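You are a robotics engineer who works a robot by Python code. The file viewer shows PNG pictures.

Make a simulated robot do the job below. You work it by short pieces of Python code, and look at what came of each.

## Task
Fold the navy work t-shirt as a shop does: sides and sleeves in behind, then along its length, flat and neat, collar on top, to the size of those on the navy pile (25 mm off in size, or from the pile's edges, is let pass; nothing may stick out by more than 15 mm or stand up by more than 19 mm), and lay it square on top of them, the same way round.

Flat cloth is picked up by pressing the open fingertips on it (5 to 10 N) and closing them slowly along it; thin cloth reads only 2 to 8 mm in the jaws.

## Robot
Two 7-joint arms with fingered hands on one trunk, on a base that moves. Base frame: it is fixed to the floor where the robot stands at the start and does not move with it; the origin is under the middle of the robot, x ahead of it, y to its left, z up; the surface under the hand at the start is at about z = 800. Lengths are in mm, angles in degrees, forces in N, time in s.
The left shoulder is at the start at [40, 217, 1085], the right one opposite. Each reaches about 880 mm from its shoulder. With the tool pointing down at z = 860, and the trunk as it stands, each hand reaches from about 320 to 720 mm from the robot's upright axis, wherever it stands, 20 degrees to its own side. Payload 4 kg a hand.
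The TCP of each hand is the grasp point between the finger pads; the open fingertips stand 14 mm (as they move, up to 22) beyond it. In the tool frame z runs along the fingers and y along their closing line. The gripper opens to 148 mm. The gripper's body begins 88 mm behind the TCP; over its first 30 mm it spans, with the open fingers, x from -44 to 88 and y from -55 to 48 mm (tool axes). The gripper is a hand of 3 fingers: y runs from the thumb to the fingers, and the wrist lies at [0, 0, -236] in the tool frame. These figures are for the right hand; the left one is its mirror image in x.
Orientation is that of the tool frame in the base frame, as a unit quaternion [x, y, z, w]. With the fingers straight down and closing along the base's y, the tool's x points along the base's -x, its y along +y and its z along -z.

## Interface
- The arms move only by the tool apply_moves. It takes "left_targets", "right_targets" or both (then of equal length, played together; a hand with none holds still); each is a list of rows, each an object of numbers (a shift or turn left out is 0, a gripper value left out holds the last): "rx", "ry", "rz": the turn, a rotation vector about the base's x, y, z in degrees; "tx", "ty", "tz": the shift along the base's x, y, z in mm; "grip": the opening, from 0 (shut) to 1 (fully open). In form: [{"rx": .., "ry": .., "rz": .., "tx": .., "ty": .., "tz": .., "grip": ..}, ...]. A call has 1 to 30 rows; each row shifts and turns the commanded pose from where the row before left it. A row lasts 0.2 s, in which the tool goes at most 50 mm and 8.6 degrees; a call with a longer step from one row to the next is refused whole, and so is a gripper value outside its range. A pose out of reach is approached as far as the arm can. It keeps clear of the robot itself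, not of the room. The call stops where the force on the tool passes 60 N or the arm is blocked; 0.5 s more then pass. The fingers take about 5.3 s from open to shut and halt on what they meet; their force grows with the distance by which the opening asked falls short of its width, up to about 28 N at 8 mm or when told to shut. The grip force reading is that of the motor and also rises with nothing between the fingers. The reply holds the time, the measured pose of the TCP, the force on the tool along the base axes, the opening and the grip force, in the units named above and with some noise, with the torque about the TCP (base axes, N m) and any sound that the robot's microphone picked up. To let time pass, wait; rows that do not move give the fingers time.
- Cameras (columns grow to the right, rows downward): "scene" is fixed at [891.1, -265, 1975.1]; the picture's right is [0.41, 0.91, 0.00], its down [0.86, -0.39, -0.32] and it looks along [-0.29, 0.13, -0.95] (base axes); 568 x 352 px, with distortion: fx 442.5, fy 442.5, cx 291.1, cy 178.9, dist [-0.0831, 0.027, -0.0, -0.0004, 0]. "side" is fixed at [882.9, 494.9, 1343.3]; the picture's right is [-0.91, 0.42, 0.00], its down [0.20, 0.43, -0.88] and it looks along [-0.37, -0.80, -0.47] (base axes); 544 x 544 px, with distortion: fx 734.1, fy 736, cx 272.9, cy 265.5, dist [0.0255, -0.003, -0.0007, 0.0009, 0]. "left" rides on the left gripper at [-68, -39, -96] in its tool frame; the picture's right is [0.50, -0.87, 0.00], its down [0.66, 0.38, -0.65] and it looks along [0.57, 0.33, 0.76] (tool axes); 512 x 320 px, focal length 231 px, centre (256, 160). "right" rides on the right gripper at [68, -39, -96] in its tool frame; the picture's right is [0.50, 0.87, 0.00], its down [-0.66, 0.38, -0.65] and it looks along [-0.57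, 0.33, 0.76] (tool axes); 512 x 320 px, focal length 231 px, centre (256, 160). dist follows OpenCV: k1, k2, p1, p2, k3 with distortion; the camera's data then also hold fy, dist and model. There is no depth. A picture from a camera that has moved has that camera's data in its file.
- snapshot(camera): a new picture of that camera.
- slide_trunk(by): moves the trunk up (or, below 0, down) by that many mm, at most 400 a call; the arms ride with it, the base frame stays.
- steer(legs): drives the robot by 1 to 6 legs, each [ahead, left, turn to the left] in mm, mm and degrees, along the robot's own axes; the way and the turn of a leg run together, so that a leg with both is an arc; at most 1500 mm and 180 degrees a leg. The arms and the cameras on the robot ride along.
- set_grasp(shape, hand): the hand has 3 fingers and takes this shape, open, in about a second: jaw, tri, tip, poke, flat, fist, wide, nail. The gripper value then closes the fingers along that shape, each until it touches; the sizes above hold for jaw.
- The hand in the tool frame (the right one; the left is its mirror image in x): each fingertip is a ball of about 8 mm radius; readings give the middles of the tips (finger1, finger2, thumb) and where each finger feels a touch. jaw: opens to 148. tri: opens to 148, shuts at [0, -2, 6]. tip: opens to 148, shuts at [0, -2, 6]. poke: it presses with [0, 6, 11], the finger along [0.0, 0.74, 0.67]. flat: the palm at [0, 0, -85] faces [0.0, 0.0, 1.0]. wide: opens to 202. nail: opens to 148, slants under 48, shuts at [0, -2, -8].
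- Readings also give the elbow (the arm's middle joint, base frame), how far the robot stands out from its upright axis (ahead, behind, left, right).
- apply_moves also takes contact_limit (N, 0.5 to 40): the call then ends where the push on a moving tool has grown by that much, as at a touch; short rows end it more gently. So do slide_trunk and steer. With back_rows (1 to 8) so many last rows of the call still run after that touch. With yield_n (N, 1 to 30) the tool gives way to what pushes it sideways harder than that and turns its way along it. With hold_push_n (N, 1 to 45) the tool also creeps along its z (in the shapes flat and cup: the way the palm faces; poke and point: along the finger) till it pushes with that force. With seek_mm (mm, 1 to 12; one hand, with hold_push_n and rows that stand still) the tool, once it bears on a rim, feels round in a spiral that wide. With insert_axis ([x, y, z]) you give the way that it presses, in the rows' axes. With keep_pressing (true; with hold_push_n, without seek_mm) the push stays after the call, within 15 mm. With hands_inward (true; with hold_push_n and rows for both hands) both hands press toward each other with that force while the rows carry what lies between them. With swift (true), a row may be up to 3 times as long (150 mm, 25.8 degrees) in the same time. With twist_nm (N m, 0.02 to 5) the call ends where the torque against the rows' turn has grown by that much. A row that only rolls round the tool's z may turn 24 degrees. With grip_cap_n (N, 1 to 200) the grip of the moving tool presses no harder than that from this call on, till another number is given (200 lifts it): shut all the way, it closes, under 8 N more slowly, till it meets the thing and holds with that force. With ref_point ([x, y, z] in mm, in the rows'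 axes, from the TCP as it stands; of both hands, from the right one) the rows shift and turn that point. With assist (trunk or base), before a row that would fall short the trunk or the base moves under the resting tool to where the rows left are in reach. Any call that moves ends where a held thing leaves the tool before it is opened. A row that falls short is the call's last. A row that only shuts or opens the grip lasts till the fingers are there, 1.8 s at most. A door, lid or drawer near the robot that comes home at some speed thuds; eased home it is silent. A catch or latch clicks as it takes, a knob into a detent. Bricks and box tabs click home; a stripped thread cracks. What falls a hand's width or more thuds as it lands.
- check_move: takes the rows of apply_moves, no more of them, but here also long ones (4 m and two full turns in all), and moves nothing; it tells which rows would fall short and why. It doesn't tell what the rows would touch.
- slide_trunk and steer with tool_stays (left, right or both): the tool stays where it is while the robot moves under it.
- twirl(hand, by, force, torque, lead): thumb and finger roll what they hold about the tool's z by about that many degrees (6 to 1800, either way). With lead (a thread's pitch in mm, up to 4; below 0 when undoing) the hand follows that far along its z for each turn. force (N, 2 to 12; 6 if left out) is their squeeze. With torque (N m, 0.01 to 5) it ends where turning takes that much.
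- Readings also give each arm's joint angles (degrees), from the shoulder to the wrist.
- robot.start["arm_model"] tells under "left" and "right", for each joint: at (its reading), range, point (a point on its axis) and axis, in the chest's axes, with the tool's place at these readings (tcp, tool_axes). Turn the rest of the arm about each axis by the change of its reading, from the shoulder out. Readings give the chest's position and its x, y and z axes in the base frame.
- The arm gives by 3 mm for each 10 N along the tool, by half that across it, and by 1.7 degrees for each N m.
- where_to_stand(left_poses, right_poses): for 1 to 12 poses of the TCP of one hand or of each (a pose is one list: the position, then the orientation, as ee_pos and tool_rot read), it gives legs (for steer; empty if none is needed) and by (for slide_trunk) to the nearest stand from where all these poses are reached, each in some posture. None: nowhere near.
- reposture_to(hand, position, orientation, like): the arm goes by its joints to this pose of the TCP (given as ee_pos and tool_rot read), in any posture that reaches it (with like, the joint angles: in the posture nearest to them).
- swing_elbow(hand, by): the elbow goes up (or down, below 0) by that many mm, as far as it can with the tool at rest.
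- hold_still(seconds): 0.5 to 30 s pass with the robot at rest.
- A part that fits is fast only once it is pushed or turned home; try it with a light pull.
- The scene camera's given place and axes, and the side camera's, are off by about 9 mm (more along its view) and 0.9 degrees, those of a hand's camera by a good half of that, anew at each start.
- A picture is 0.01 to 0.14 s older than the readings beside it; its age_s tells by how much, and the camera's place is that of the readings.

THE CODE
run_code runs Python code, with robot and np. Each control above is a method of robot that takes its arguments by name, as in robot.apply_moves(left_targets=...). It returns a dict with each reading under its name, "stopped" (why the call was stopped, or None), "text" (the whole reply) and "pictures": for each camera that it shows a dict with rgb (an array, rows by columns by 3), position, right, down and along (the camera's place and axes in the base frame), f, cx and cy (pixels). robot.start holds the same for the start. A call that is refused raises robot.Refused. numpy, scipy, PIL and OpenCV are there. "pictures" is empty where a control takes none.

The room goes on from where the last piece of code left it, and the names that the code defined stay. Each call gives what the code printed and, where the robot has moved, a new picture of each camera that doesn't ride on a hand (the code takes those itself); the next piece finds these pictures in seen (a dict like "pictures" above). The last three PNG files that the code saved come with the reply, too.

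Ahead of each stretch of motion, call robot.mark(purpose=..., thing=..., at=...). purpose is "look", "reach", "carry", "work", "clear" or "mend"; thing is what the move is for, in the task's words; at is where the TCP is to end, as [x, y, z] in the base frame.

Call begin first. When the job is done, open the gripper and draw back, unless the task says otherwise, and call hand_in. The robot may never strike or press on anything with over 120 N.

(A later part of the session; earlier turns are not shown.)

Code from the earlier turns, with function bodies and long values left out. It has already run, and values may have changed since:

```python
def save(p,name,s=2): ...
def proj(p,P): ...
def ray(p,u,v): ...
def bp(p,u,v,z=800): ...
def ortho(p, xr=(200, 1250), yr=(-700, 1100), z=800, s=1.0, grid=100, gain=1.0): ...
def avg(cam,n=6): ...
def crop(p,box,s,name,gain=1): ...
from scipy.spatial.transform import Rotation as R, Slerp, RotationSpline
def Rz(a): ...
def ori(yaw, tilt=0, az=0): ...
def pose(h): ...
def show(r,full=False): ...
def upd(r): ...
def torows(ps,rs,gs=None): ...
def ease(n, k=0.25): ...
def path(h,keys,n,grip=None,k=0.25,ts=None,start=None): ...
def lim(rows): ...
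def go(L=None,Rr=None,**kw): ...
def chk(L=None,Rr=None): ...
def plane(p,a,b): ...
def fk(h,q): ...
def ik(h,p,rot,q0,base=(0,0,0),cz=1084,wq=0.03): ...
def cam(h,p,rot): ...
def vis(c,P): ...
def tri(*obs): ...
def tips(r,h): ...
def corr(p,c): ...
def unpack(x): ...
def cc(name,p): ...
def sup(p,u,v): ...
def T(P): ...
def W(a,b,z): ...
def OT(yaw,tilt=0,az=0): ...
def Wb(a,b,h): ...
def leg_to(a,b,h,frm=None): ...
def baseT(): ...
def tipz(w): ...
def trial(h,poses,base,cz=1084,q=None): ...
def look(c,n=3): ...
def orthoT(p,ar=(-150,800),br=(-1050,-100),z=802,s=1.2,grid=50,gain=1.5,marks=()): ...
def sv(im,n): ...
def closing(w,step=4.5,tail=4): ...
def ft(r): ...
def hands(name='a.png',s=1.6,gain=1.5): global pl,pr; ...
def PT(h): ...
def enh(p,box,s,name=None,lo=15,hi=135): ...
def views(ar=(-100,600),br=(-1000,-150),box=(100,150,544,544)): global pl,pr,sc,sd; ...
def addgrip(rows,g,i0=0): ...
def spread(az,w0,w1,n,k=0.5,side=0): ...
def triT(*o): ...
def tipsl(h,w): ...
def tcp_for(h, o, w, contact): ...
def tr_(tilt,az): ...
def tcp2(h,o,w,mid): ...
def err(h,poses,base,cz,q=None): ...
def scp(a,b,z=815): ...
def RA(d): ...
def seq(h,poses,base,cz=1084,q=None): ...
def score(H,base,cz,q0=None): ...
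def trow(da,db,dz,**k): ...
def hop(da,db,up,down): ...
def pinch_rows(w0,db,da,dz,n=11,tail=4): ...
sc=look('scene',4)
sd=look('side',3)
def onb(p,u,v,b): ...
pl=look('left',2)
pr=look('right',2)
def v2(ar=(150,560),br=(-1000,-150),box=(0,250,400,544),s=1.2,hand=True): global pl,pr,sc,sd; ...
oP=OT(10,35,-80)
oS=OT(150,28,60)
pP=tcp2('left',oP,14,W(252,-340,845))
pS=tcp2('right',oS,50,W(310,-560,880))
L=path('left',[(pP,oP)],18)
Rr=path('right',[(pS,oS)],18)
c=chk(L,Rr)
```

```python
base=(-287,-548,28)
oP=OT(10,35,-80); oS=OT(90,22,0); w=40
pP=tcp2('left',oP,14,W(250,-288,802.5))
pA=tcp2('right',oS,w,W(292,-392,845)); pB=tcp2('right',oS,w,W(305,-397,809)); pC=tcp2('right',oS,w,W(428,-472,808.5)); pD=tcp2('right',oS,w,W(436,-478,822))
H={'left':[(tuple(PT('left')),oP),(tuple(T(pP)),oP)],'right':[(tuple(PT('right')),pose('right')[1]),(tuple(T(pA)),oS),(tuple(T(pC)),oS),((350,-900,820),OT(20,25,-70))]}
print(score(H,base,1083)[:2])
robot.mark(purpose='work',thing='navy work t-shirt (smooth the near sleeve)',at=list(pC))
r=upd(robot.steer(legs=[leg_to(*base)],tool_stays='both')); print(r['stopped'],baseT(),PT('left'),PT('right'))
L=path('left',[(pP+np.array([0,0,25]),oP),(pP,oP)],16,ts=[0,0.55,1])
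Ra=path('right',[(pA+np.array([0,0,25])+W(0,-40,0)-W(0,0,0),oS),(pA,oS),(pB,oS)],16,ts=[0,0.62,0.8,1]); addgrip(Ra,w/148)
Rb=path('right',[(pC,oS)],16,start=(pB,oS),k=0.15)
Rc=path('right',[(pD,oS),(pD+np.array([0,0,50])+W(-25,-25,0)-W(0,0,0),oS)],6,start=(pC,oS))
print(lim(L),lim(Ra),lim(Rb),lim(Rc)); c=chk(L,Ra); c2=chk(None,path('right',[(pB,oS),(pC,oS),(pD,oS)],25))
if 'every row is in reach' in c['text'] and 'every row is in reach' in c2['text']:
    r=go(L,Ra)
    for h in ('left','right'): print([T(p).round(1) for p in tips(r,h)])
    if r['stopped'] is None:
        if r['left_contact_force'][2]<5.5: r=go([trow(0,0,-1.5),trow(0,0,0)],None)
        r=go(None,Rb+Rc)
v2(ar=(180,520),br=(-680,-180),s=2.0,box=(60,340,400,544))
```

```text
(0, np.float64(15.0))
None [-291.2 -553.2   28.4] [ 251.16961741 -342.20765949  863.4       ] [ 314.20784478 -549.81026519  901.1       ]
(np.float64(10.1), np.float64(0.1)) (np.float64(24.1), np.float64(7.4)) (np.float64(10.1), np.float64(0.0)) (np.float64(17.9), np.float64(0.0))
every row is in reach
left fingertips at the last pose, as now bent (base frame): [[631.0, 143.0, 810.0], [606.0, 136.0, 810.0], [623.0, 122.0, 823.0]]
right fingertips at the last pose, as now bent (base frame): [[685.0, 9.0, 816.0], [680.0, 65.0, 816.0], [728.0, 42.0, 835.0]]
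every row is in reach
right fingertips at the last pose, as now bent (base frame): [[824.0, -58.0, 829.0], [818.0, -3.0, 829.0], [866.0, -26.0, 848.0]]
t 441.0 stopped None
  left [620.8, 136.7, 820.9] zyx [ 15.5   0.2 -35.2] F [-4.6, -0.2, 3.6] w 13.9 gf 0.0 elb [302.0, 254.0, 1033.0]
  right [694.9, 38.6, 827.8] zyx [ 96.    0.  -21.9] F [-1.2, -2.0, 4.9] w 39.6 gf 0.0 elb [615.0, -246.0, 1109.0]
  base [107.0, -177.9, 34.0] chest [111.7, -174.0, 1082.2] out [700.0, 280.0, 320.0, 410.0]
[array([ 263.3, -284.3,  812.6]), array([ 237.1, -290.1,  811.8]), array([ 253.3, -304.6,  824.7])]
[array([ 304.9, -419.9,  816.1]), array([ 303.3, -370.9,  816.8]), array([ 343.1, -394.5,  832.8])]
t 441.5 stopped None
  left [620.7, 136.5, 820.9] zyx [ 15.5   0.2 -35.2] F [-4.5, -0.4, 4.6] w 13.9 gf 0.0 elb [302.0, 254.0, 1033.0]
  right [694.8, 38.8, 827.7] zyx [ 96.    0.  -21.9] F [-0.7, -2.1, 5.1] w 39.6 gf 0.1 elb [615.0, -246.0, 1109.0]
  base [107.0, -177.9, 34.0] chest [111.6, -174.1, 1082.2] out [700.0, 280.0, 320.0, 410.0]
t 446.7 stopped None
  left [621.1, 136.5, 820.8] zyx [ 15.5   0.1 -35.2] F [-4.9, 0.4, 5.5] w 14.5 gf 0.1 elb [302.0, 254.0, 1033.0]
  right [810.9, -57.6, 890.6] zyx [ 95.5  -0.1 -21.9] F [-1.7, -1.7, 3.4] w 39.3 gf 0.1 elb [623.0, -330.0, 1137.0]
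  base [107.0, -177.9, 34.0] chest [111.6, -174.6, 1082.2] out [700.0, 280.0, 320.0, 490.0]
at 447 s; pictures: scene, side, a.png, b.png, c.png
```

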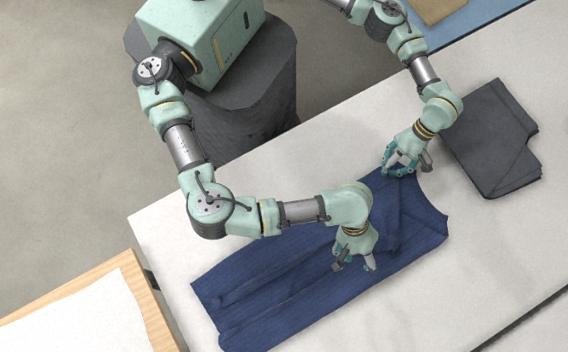

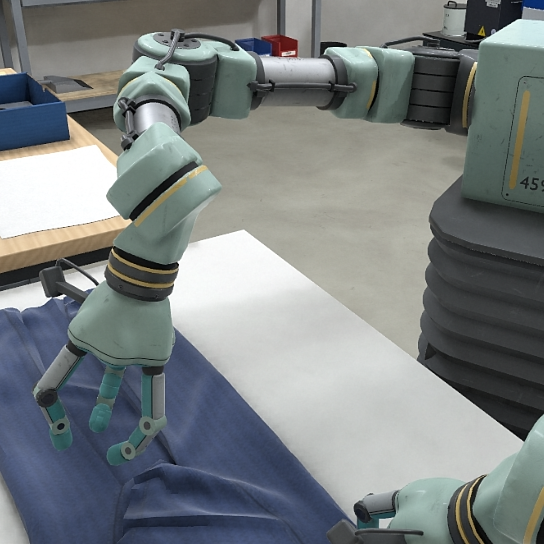

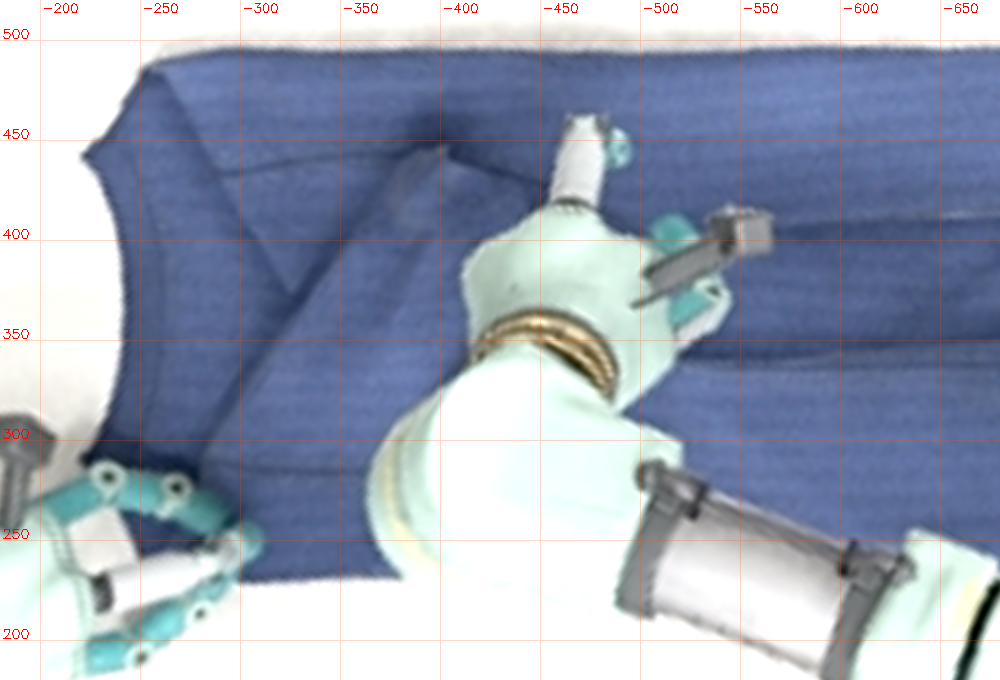

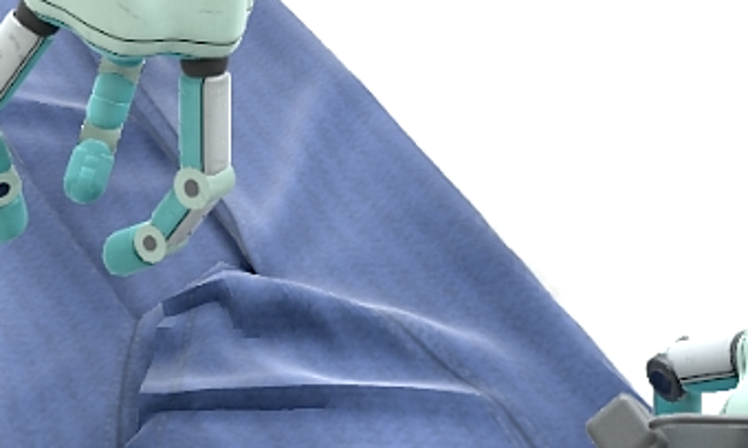

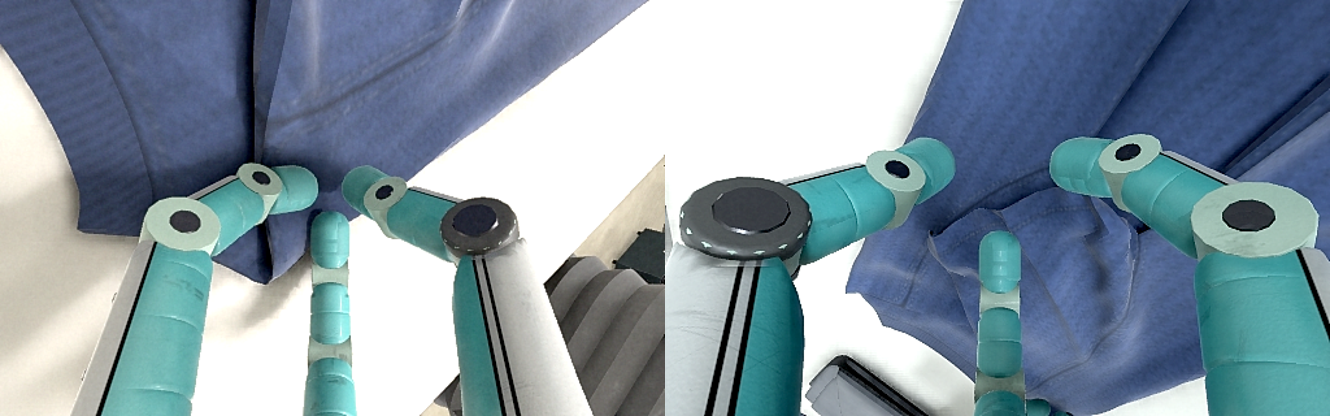

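```python
oS=OT(10,30,-80); w=30
pA=tcp2('right',oS,w,W(292,-495,835))
Ra=path('right',[(pA,oS)],14); addgrip(Ra,w/148)
print(lim(Ra)); c=chk(None,Ra)
robot.mark(purpose='work',thing='navy work t-shirt (smooth the near seam)',at=list(pA))
if 'every row is in reach' in c['text']: go(None,Ra)
v2(ar=(180,520),br=(-950,-450),s=2.0,box=None,hand=False)
enh(sd,(0,260,260,480),3.6,'b.png',hi=160)
enh(pr,(0,0,512,320),2,'c.png',lo=25,hi=190)
```

```text
(np.float64(11.6), np.float64(7.0))
every row is in reach
right fingertips at the last pose, as now bent (base frame): [[658.0, -67.0, 843.0], [705.0, -54.0, 843.0], [691.0, -95.0, 864.0]]
t 450.1 stopped None
  left [621.1, 136.7, 821.0] zyx [ 15.6  -0.  -35.3] F [-5.2, 0.5, 5.7] w 14.2 gf 0.1 elb [302.0, 254.0, 1033.0]
  right [683.2, -69.3, 855.1] zyx [ 15.5   0.4 -30.1] F [1.3, 1.2, -0.1] w 29.7 gf 0.1 elb [609.0, -227.0, 1125.0]
  base [107.0, -177.9, 34.0] chest [111.4, -174.1, 1082.2] out [700.0, 280.0, 320.0, 400.0]
at 450 s; pictures: scene, side, a.png, b.png, c.png
```

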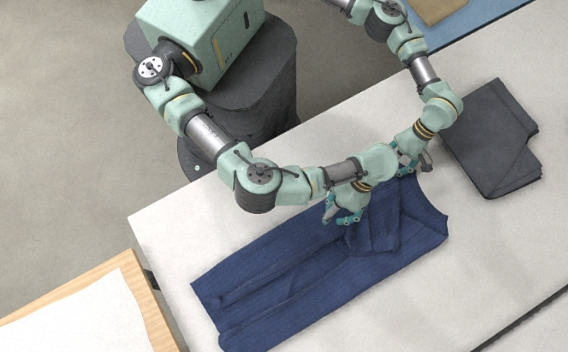

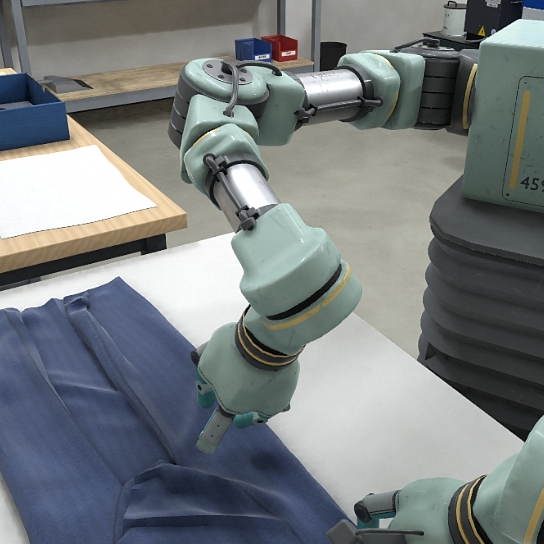

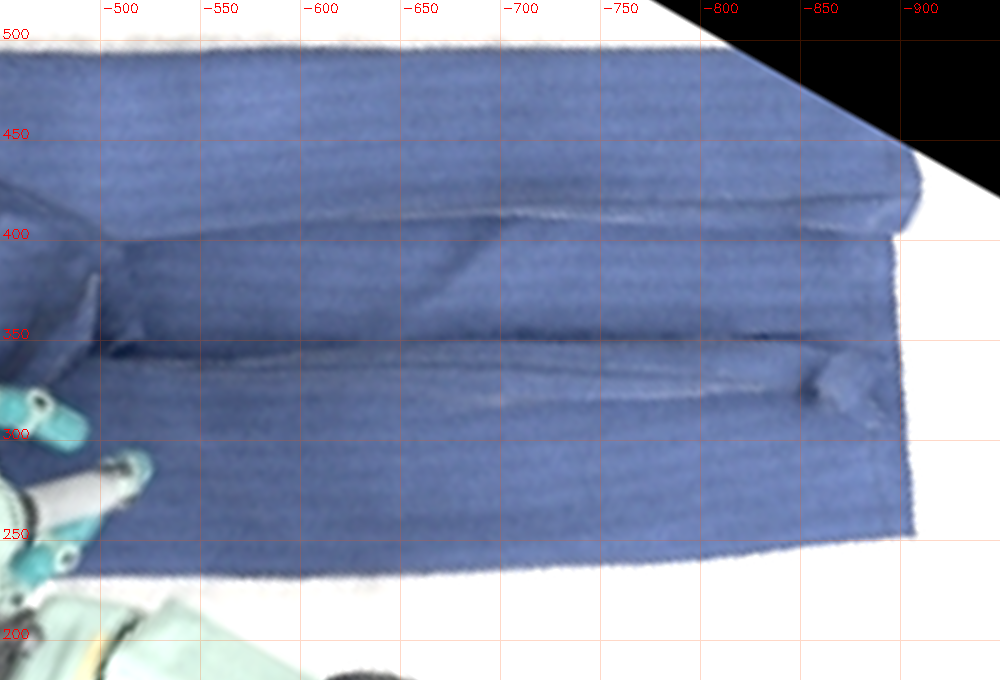

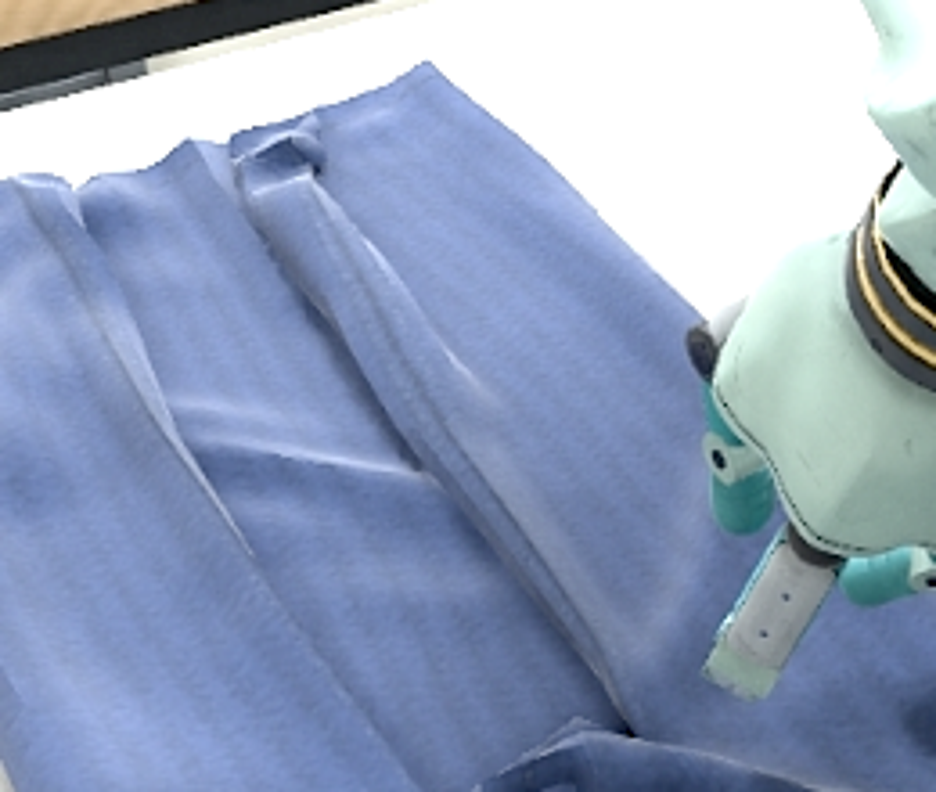

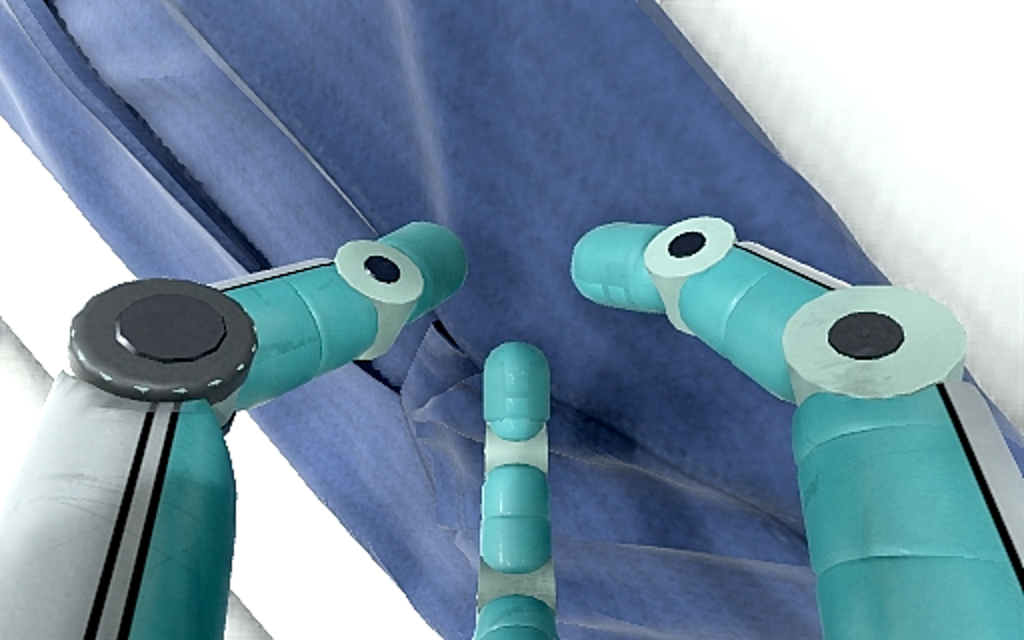

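```python
pB=tcp2('right',oS,w,W(298,-525,806.5)); pB2=tcp2('right',oS,w,W(315,-640,806)); pC=tcp2('right',oS,w,W(320,-912,806)); pD=tcp2('right',oS,w,W(320,-926,817))
Rb=path('right',[(pB,oS),(pB2,oS),(pC,oS)],30,k=0.12,ts=[0,0.13,0.39,1])
Rc=path('right',[(pD,oS),(pD+np.array([0,0,55])+W(20,30,0)-W(0,0,0),oS)],7,start=(pC,oS))
print(lim(Rb),lim(Rc)); c=chk(None,Rb)
robot.mark(purpose='work',thing='navy work t-shirt (smooth the near seam)',at=list(pC))
if 'every row is in reach' in c['text']:
    go(None,Rb)
    Lc=[trow(0,0,3),trow(0,0,8),trow(0,0,13),trow(0,-2,15),trow(0,-8,15),trow(0,-12,12),trow(0,-8,5)]
    go(Lc,Rc)
v2(ar=(180,540),br=(-980,-180),s=1.5,box=(0,260,400,544),hand=False)
```

```text
(np.float64(18.0), np.float64(0.1)) (np.float64(19.4), np.float64(0.0))
every row is in reach
right fingertips at the last pose, as now bent (base frame): [[731.0, -481.0, 814.0], [770.0, -470.0, 814.0], [759.0, -504.0, 831.0]]
t 456.7 stopped None
  left [621.4, 135.4, 821.2] zyx [ 15.3  -0.1 -35.3] F [-3.4, -1.8, 4.6] w 13.9 gf 0.1 elb [302.0, 254.0, 1033.0]
  right [752.5, -482.0, 824.6] zyx [ 15.4  -0.3 -29.9] F [0.3, 3.3, 2.1] w 29.7 gf 0.1 elb [537.0, -574.0, 1097.0]
  base [107.1, -177.9, 34.0] chest [111.4, -176.0, 1082.2] out [700.0, 280.0, 320.0, 650.0]
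t 459.5 stopped None
  left [622.0, 107.6, 888.7] zyx [ 15.5   0.1 -35.1] F [-4.5, 0.4, -0.9] w 13.9 gf 0.0 elb [303.0, 258.0, 1070.0]
  right [770.6, -463.7, 891.0] zyx [ 15.5  -0.2 -30. ] F [0.7, 0.7, 0.1] w 28.7 gf 0.0 elb [547.0, -559.0, 1125.0]
  base [107.0, -177.9, 34.0] chest [112.1, -175.6, 1083.1] out [690.0, 280.0, 320.0, 650.0]
at 460 s; pictures: scene, side, a.png, b.png
```

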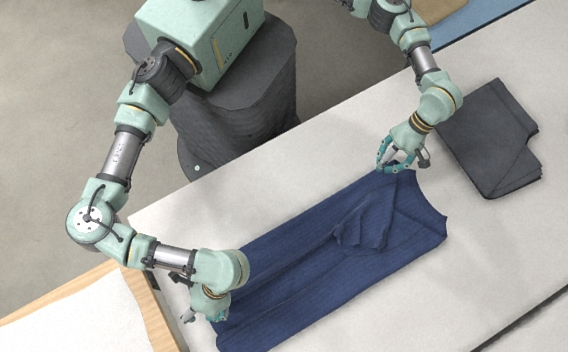

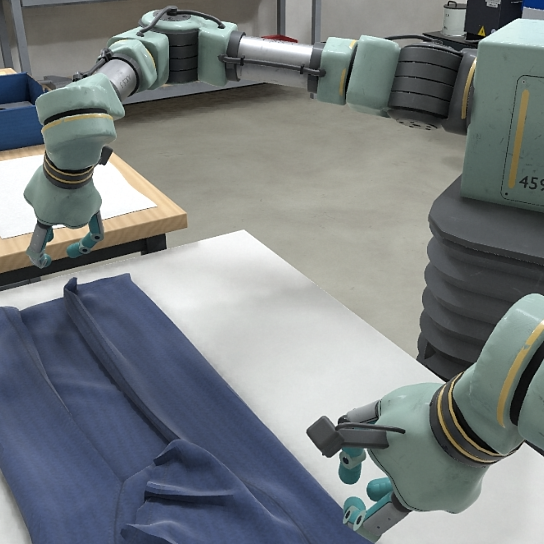

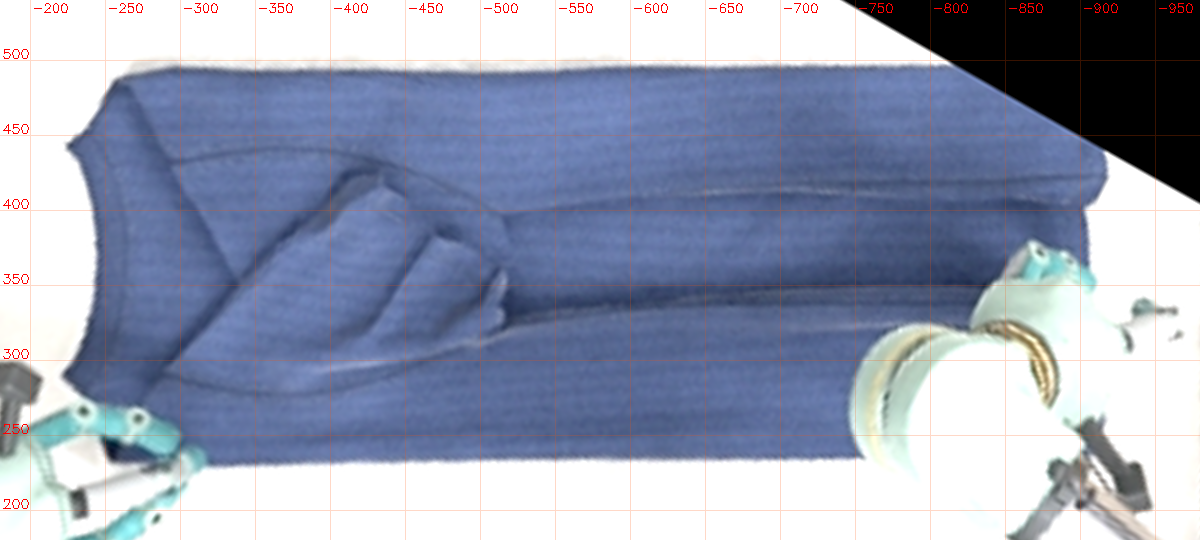

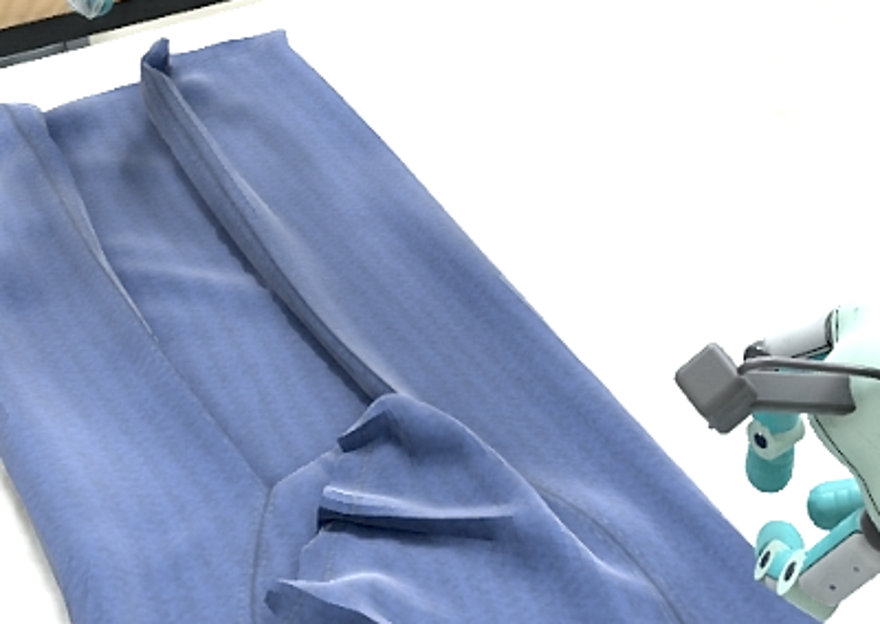

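```python
def spread(h,o0,pin,w0,w1,zpin,zst,n,pin_i):
    """poses that keep finger pin_i at pin (a,b) while the hand opens; other finger's ball bottom at zst"""
    out=[]
    for i in range(n+1):
        w=w0+(w1-w0)*i/n; t=tipsl(h,w); d=o0.apply(t[1-pin_i]-t[pin_i]); D=np.linalg.norm(d)
        ax=np.cross(d/D,[0,0,1.]); ax/=np.linalg.norm(ax)
        o=R.from_rotvec(ax*np.arcsin((zst-zpin)/D))*o0
        out.append((W(pin[0],pin[1],zpin+8)-o.apply(t[pin_i]),o,w/148))
    return out
def prows(ps): return torows(np.array([p[0] for p in ps]),[p[1] for p in ps],[p[2] for p in ps])
print(triT((sd,73,279),(pr,*proj(pr,W(335,-905,830)))))
o0=OT(0,28,-90)
print([T(o0.apply(t)+W(0,0,0)).round() for t in tipsl('right',20)])
ps=spread('right',o0,(280,-878),20,112,803,807.5,16,0)
print([T(ps[k][0]+ps[k][1].apply(t)).round(1) for k in (0,-1) for t in tipsl('right',ps[k][2]*148)])
Ra=path('right',[(ps[0][0]+np.array([0,0,30]),ps[0][1]),(ps[0][0],ps[0][1])],12); addgrip(Ra,20/148)
Rb=prows(ps); print(Rb[:2],lim(Ra),lim(Rb))
enh(pr,(0,0,512,320),2,'c.png',lo=25,hi=190)
```

```text
(array([ 329.2, -903.3,  834.5]), [4.2, 4.2])
[array([-16.,   5., -10.]), array([ 16.,   5., -10.]), array([  0., -19.,   3.])]
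[array([ 280., -878.,  811.]), array([ 310.8, -878. ,  815.5]), array([ 293.6, -901.8,  825.8]), array([ 280., -878.,  811.]), array([ 390.8, -878. ,  815.5]), array([ 333.5, -962.8,  858.3])]
[{'tx': 2.728617819027704, 'ty': -1.0090376686810032, 'tz': 0.6952958119152299, 'rx': -0.11162034550239226, 'ry': 1.144023182642605, 'rz': -3.9757600241945077e-16, 'grip': 0.17398648648648649}, {'tx': 2.6977205701581397, 'ty': -1.0120522593346095, 'tz': 0.6889052096292971, 'rx': -0.08440728418555755, 'ry': 0.8651101146259572, 'rz': 1.3915060171039925e-15, 'grip': 0.21283783783783783}] (np.float64(11.9), np.float64(1.9)) (np.float64(3.0), np.float64(1.1))
at 460 s; pictures: c.png
```

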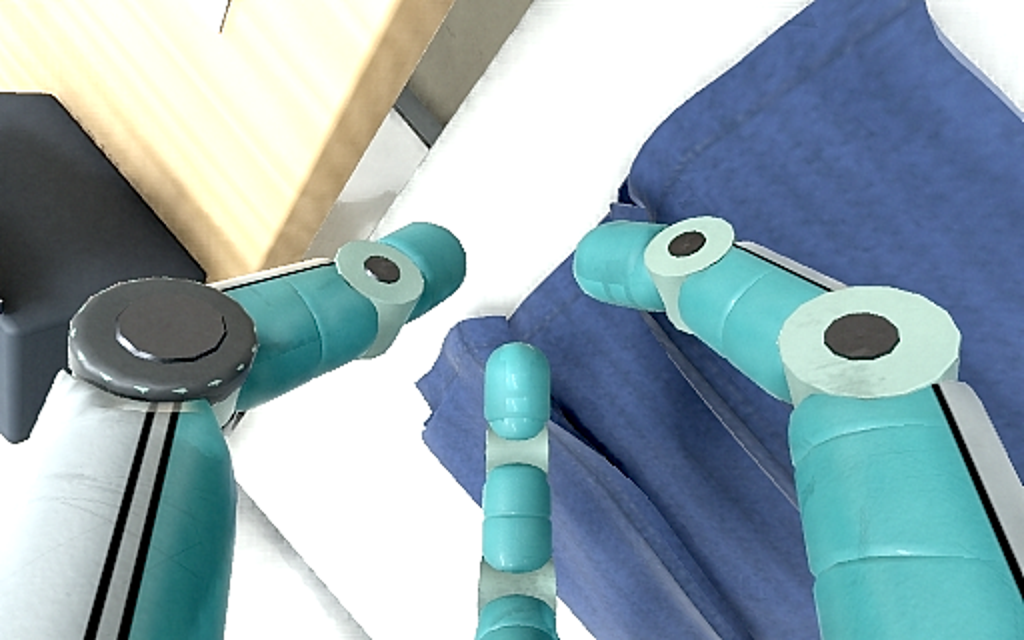

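```python
ps=spread('right',o0,(278,-868),20,112,802.8,807.5,16,0)
Ra=path('right',[(ps[0][0]+np.array([0,0,32]),ps[0][1]),(ps[0][0],ps[0][1])],12); addgrip(Ra,20/148)
Rb=prows(ps)
robot.mark(purpose='mend',thing='navy work t-shirt (lay the near seam flat)',at=list(ps[-1][0]))
r=go(None,Ra); print([T(p).round(1) for p in tips(r,'right')])
r=go(None,Rb); print([T(p).round(1) for p in tips(r,'right')])
r=go(None,[trow(0,0,4),trow(0,0,12),trow(0,6,18),trow(0,22,16),trow(0,34,8),trow(0,30,0),trow(0,12,0)])
v2(ar=(180,540),br=(-980,-180),s=1.5,box=(0,260,400,544),hand=True)
```

```text
t 462.6 stopped None
  left [621.8, 107.8, 888.6] zyx [ 15.5   0.2 -35.1] F [-4.1, 0.7, -0.9] w 13.9 gf 0.1 elb [303.0, 258.0, 1070.0]
  right [717.9, -439.6, 822.8] zyx [  5.8  -8.4 -28. ] F [0.8, 0.8, 1.8] w 20.1 gf 0.1 elb [540.0, -572.0, 1095.0]
  base [107.0, -177.9, 34.0] chest [111.7, -175.6, 1083.1] out [690.0, 280.0, 320.0, 640.0]
[array([ 278. , -867.8,  813.1]), array([ 307.4, -867.9,  815.8]), array([ 290.9, -891.3,  825.8])]
t 466.5 stopped None
  left [621.7, 107.7, 888.7] zyx [ 15.5   0.1 -35.1] F [-4.8, 0.3, -0.8] w 13.9 gf 0.0 elb [303.0, 258.0, 1070.0]
  right [759.9, -455.6, 835.1] zyx [  5.7  -1.5 -27.8] F [0.2, 0.5, 4.2] w 115.8 gf 0.0 elb [556.0, -551.0, 1104.0]
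  base [107.0, -177.9, 34.0] chest [111.6, -175.4, 1083.1] out [690.0, 280.0, 320.0, 660.0]
[array([ 269.7, -863.3,  812.8]), array([ 387.1, -867.2,  816.1]), array([ 330.8, -951.3,  859.8])]
t 468.5 stopped None
  left [622.1, 107.3, 888.7] zyx [ 15.5   0.1 -35.1] F [-4.4, 0.5, -0.8] w 13.9 gf 0.0 elb [303.0, 258.0, 1070.0]
  right [749.6, -353.0, 891.5] zyx [  5.6  -2.1 -28.1] F [1.5, 0.9, -0.6] w 111.5 gf 0.1 elb [589.0, -486.0, 1141.0]
  base [107.0, -177.9, 34.0] chest [112.3, -175.2, 1082.6] out [690.0, 280.0, 320.0, 600.0]
at 468 s; pictures: scene, side, a.png, b.png, c.png
```

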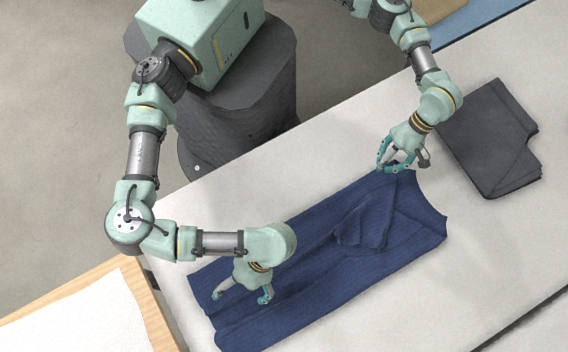

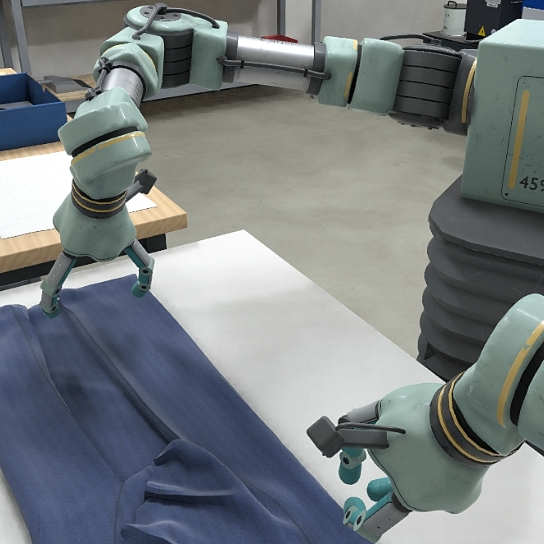

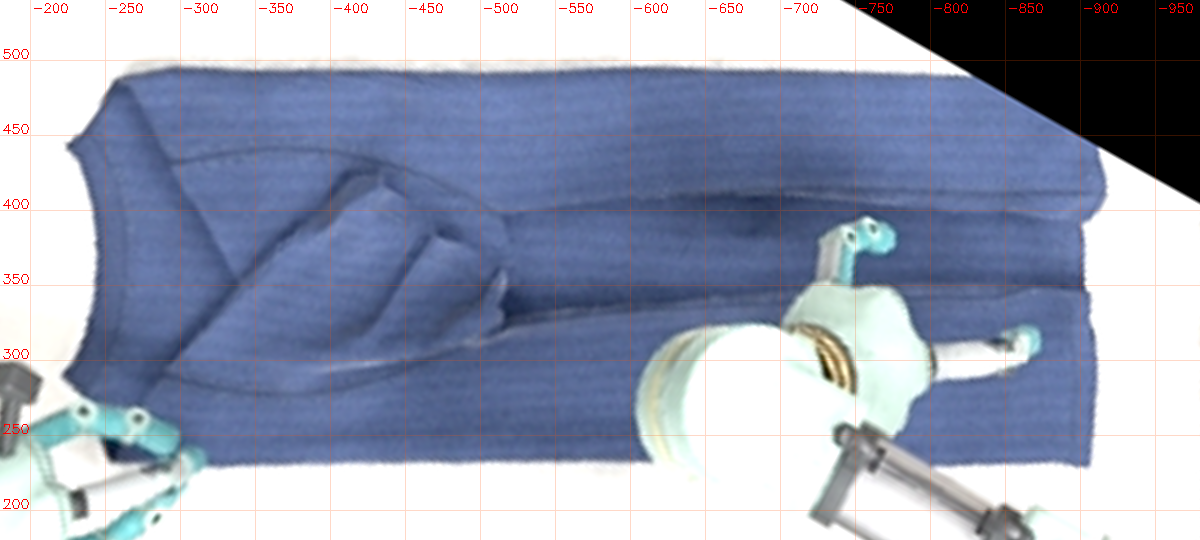

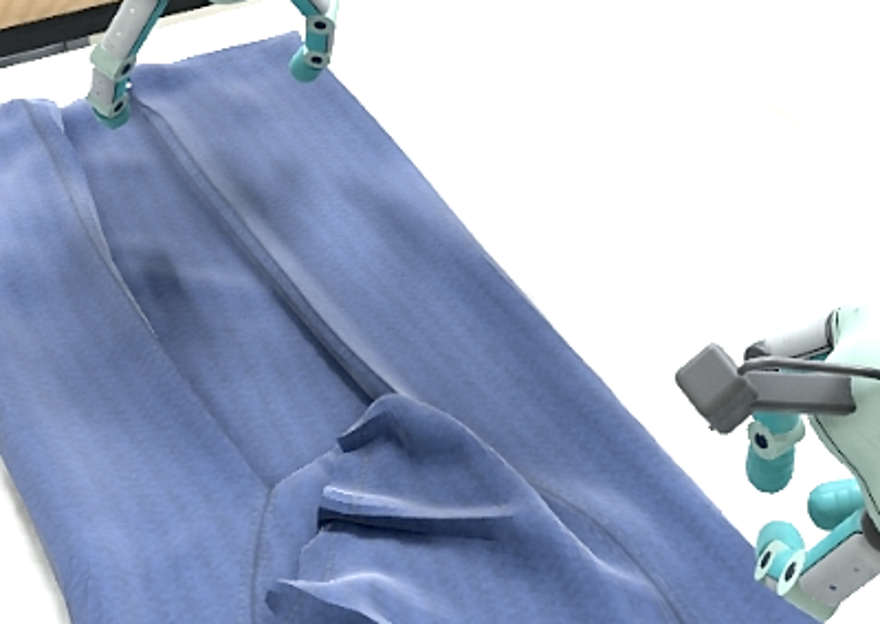

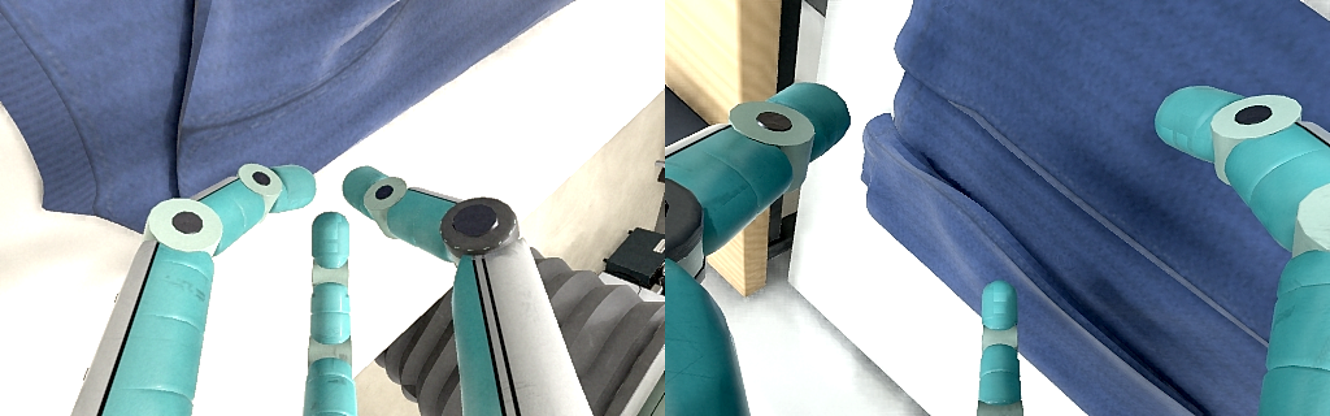

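```python
oR=OT(90,15,0)
pA=tcp2('right',oR,44,W(400,-435,872))
Ra=path('right',[(W(370,-600,905),OT(45,20,-45)),(pA,oR)],20); addgrip(Ra,44/148)
L=path('left',[(W(215,-330,915),OT(40,25,-50))],20)
print(lim(Ra),lim(L)); c=chk(L,Ra)
robot.mark(purpose='mend',thing='navy work t-shirt (draw the near cuff straight)',at=list(pA))
if 'every row is in reach' in c['text']: go(L,Ra)
sd=look('side',4);pr=look('right',2)
enh(sd,(80,400,300,544),4,'b.png',hi=160)
enh(pr,(100,0,420,320),3,'c.png',lo=25,hi=190)
q=dict(pr);q['rgb']=(np.clip((pr['rgb']-15.)/170,0,1)**0.8*255).astype(np.uint8)
sv(orthoT(q,(300,500),(-530,-330),z=820,s=4,grid=20,gain=1),'a.png')
```

```text
(np.float64(24.1), np.float64(5.6)) (np.float64(2.7), np.float64(1.9))
every row is in reach
left fingertips at the last pose, as now bent (base frame): [[595.0, 107.0, 906.0], [578.0, 88.0, 907.0], [601.0, 83.0, 916.0]]
right fingertips at the last pose, as now bent (base frame): [[773.0, -49.0, 875.0], [762.0, 60.0, 876.0], [860.0, 15.0, 900.0]]
t 473.1 stopped None
  left [589.1, 94.9, 915.3] zyx [ 45.7  -0.  -24.9] F [-2.7, 1.0, 1.3] w 13.9 gf 0.2 elb [268.0, 294.0, 1102.0]
  right [797.0, 9.3, 889.9] zyx [ 95.3  -0.2 -14.7] F [-1.1, -1.8, 4.0] w 44.6 gf 0.0 elb [615.0, -254.0, 1130.0]
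  base [107.0, -177.9, 34.0] chest [112.2, -173.8, 1082.6] out [730.0, 280.0, 370.0, 420.0]
at 473 s; pictures: scene, side, b.png, c.png, a.png
```

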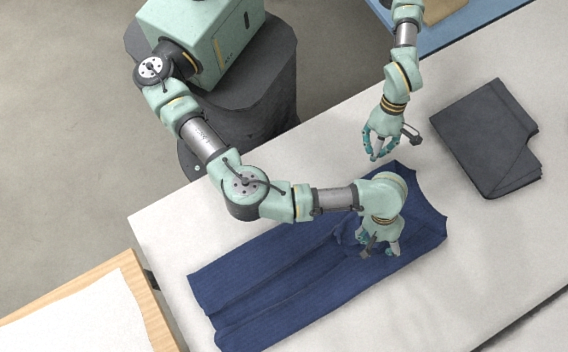

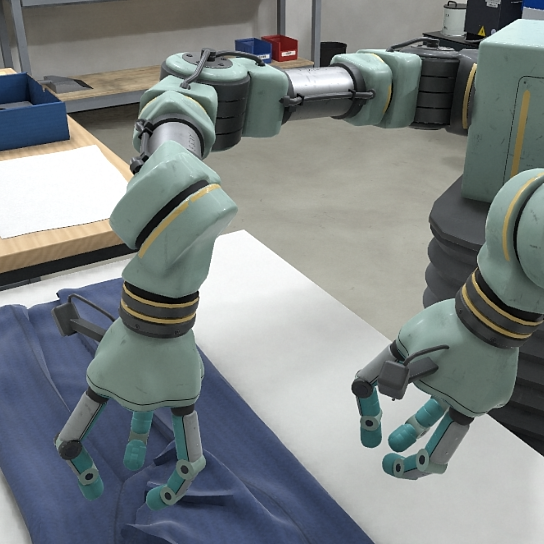

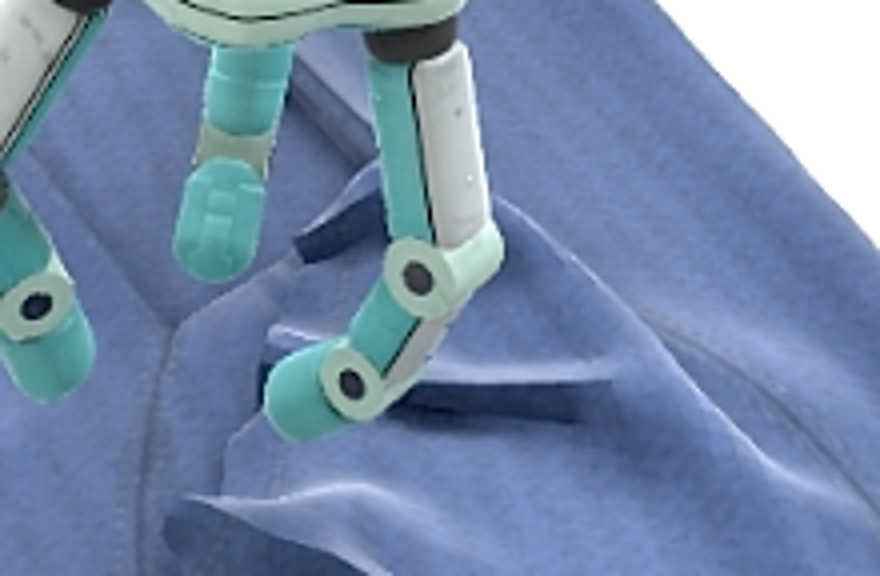

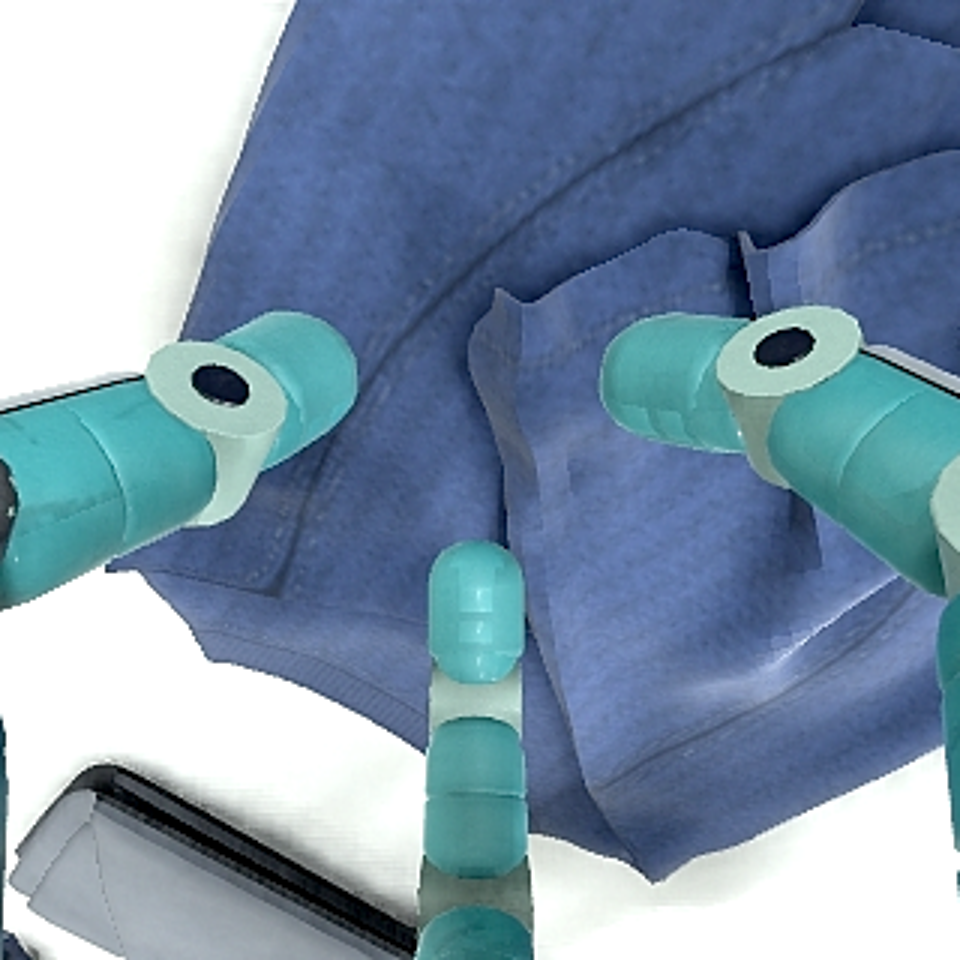

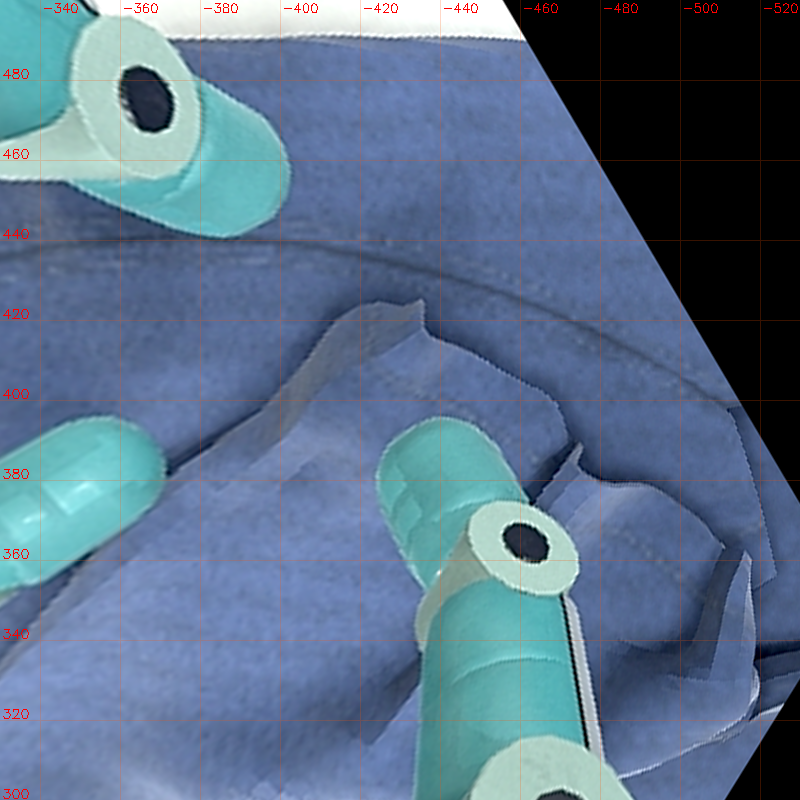

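```python
print(triT((pr,266,96.3),(sd,127,523.8)),triT((pr,277,143),(sd,170,522)))
oR=OT(90,12,0)
pB=tcp2('right',oR,40,W(403,-414,812))
Ra=path('right',[(pB,oR)],8); addgrip(Ra,40/148)
Ra+=pinch_rows(40,0,-4,-1.5,n=7)+[trow(0,0,0,grip=0)]*2
robot.mark(purpose='mend',thing='navy work t-shirt (draw the near cuff straight)',at=list(W(432,-378,835)))
r=go(None,Ra)
r=go(None,[trow(1,2,5),trow(4,7,6),trow(6,10,3),trow(6,10,0),trow(4,6,-1),trow(1,2,0)])
v2(ar=(180,540),br=(-680,-180),s=1.8,box=(60,340,400,544),hand=False)
enh(pr,(100,0,420,320),2,'c.png',lo=25,hi=190)
```

```text
(array([ 422.7, -438.6,  829.7]), [2.3, 2.3]) (array([ 394.4, -415.7,  834.2]), [6.1, 6.1])
t 479.5 stopped None
  left [589.0, 94.7, 914.7] zyx [ 45.7  -0.  -24.9] F [-2.8, 1.1, 1.3] w 13.9 gf 0.1 elb [268.0, 294.0, 1101.0]
  right [793.0, 27.9, 827.5] zyx [ 95.8  -0.1 -12.3] F [-1.4, -1.0, 3.9] w 16.8 gf 27.6 elb [611.0, -228.0, 1091.0]
  base [107.0, -177.9, 34.0] chest [112.2, -173.7, 1082.6] out [730.0, 280.0, 370.0, 400.0]
t 482.1 stopped None
  left [588.9, 94.9, 914.7] zyx [ 45.7   0.  -25. ] F [-3.2, 1.1, 0.8] w 13.9 gf 0.1 elb [268.0, 294.0, 1101.0]
  right [810.8, 66.3, 840.4] zyx [ 95.8  -0.1 -12.3] F [-1.7, -2.2, 3.5] w 16.8 gf 28.2 elb [584.0, -162.0, 1090.0]
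  base [107.0, -177.9, 34.0] chest [112.2, -173.5, 1082.6] out [770.0, 280.0, 370.0, 320.0]
at 482 s; pictures: scene, side, a.png, b.png, c.png
```

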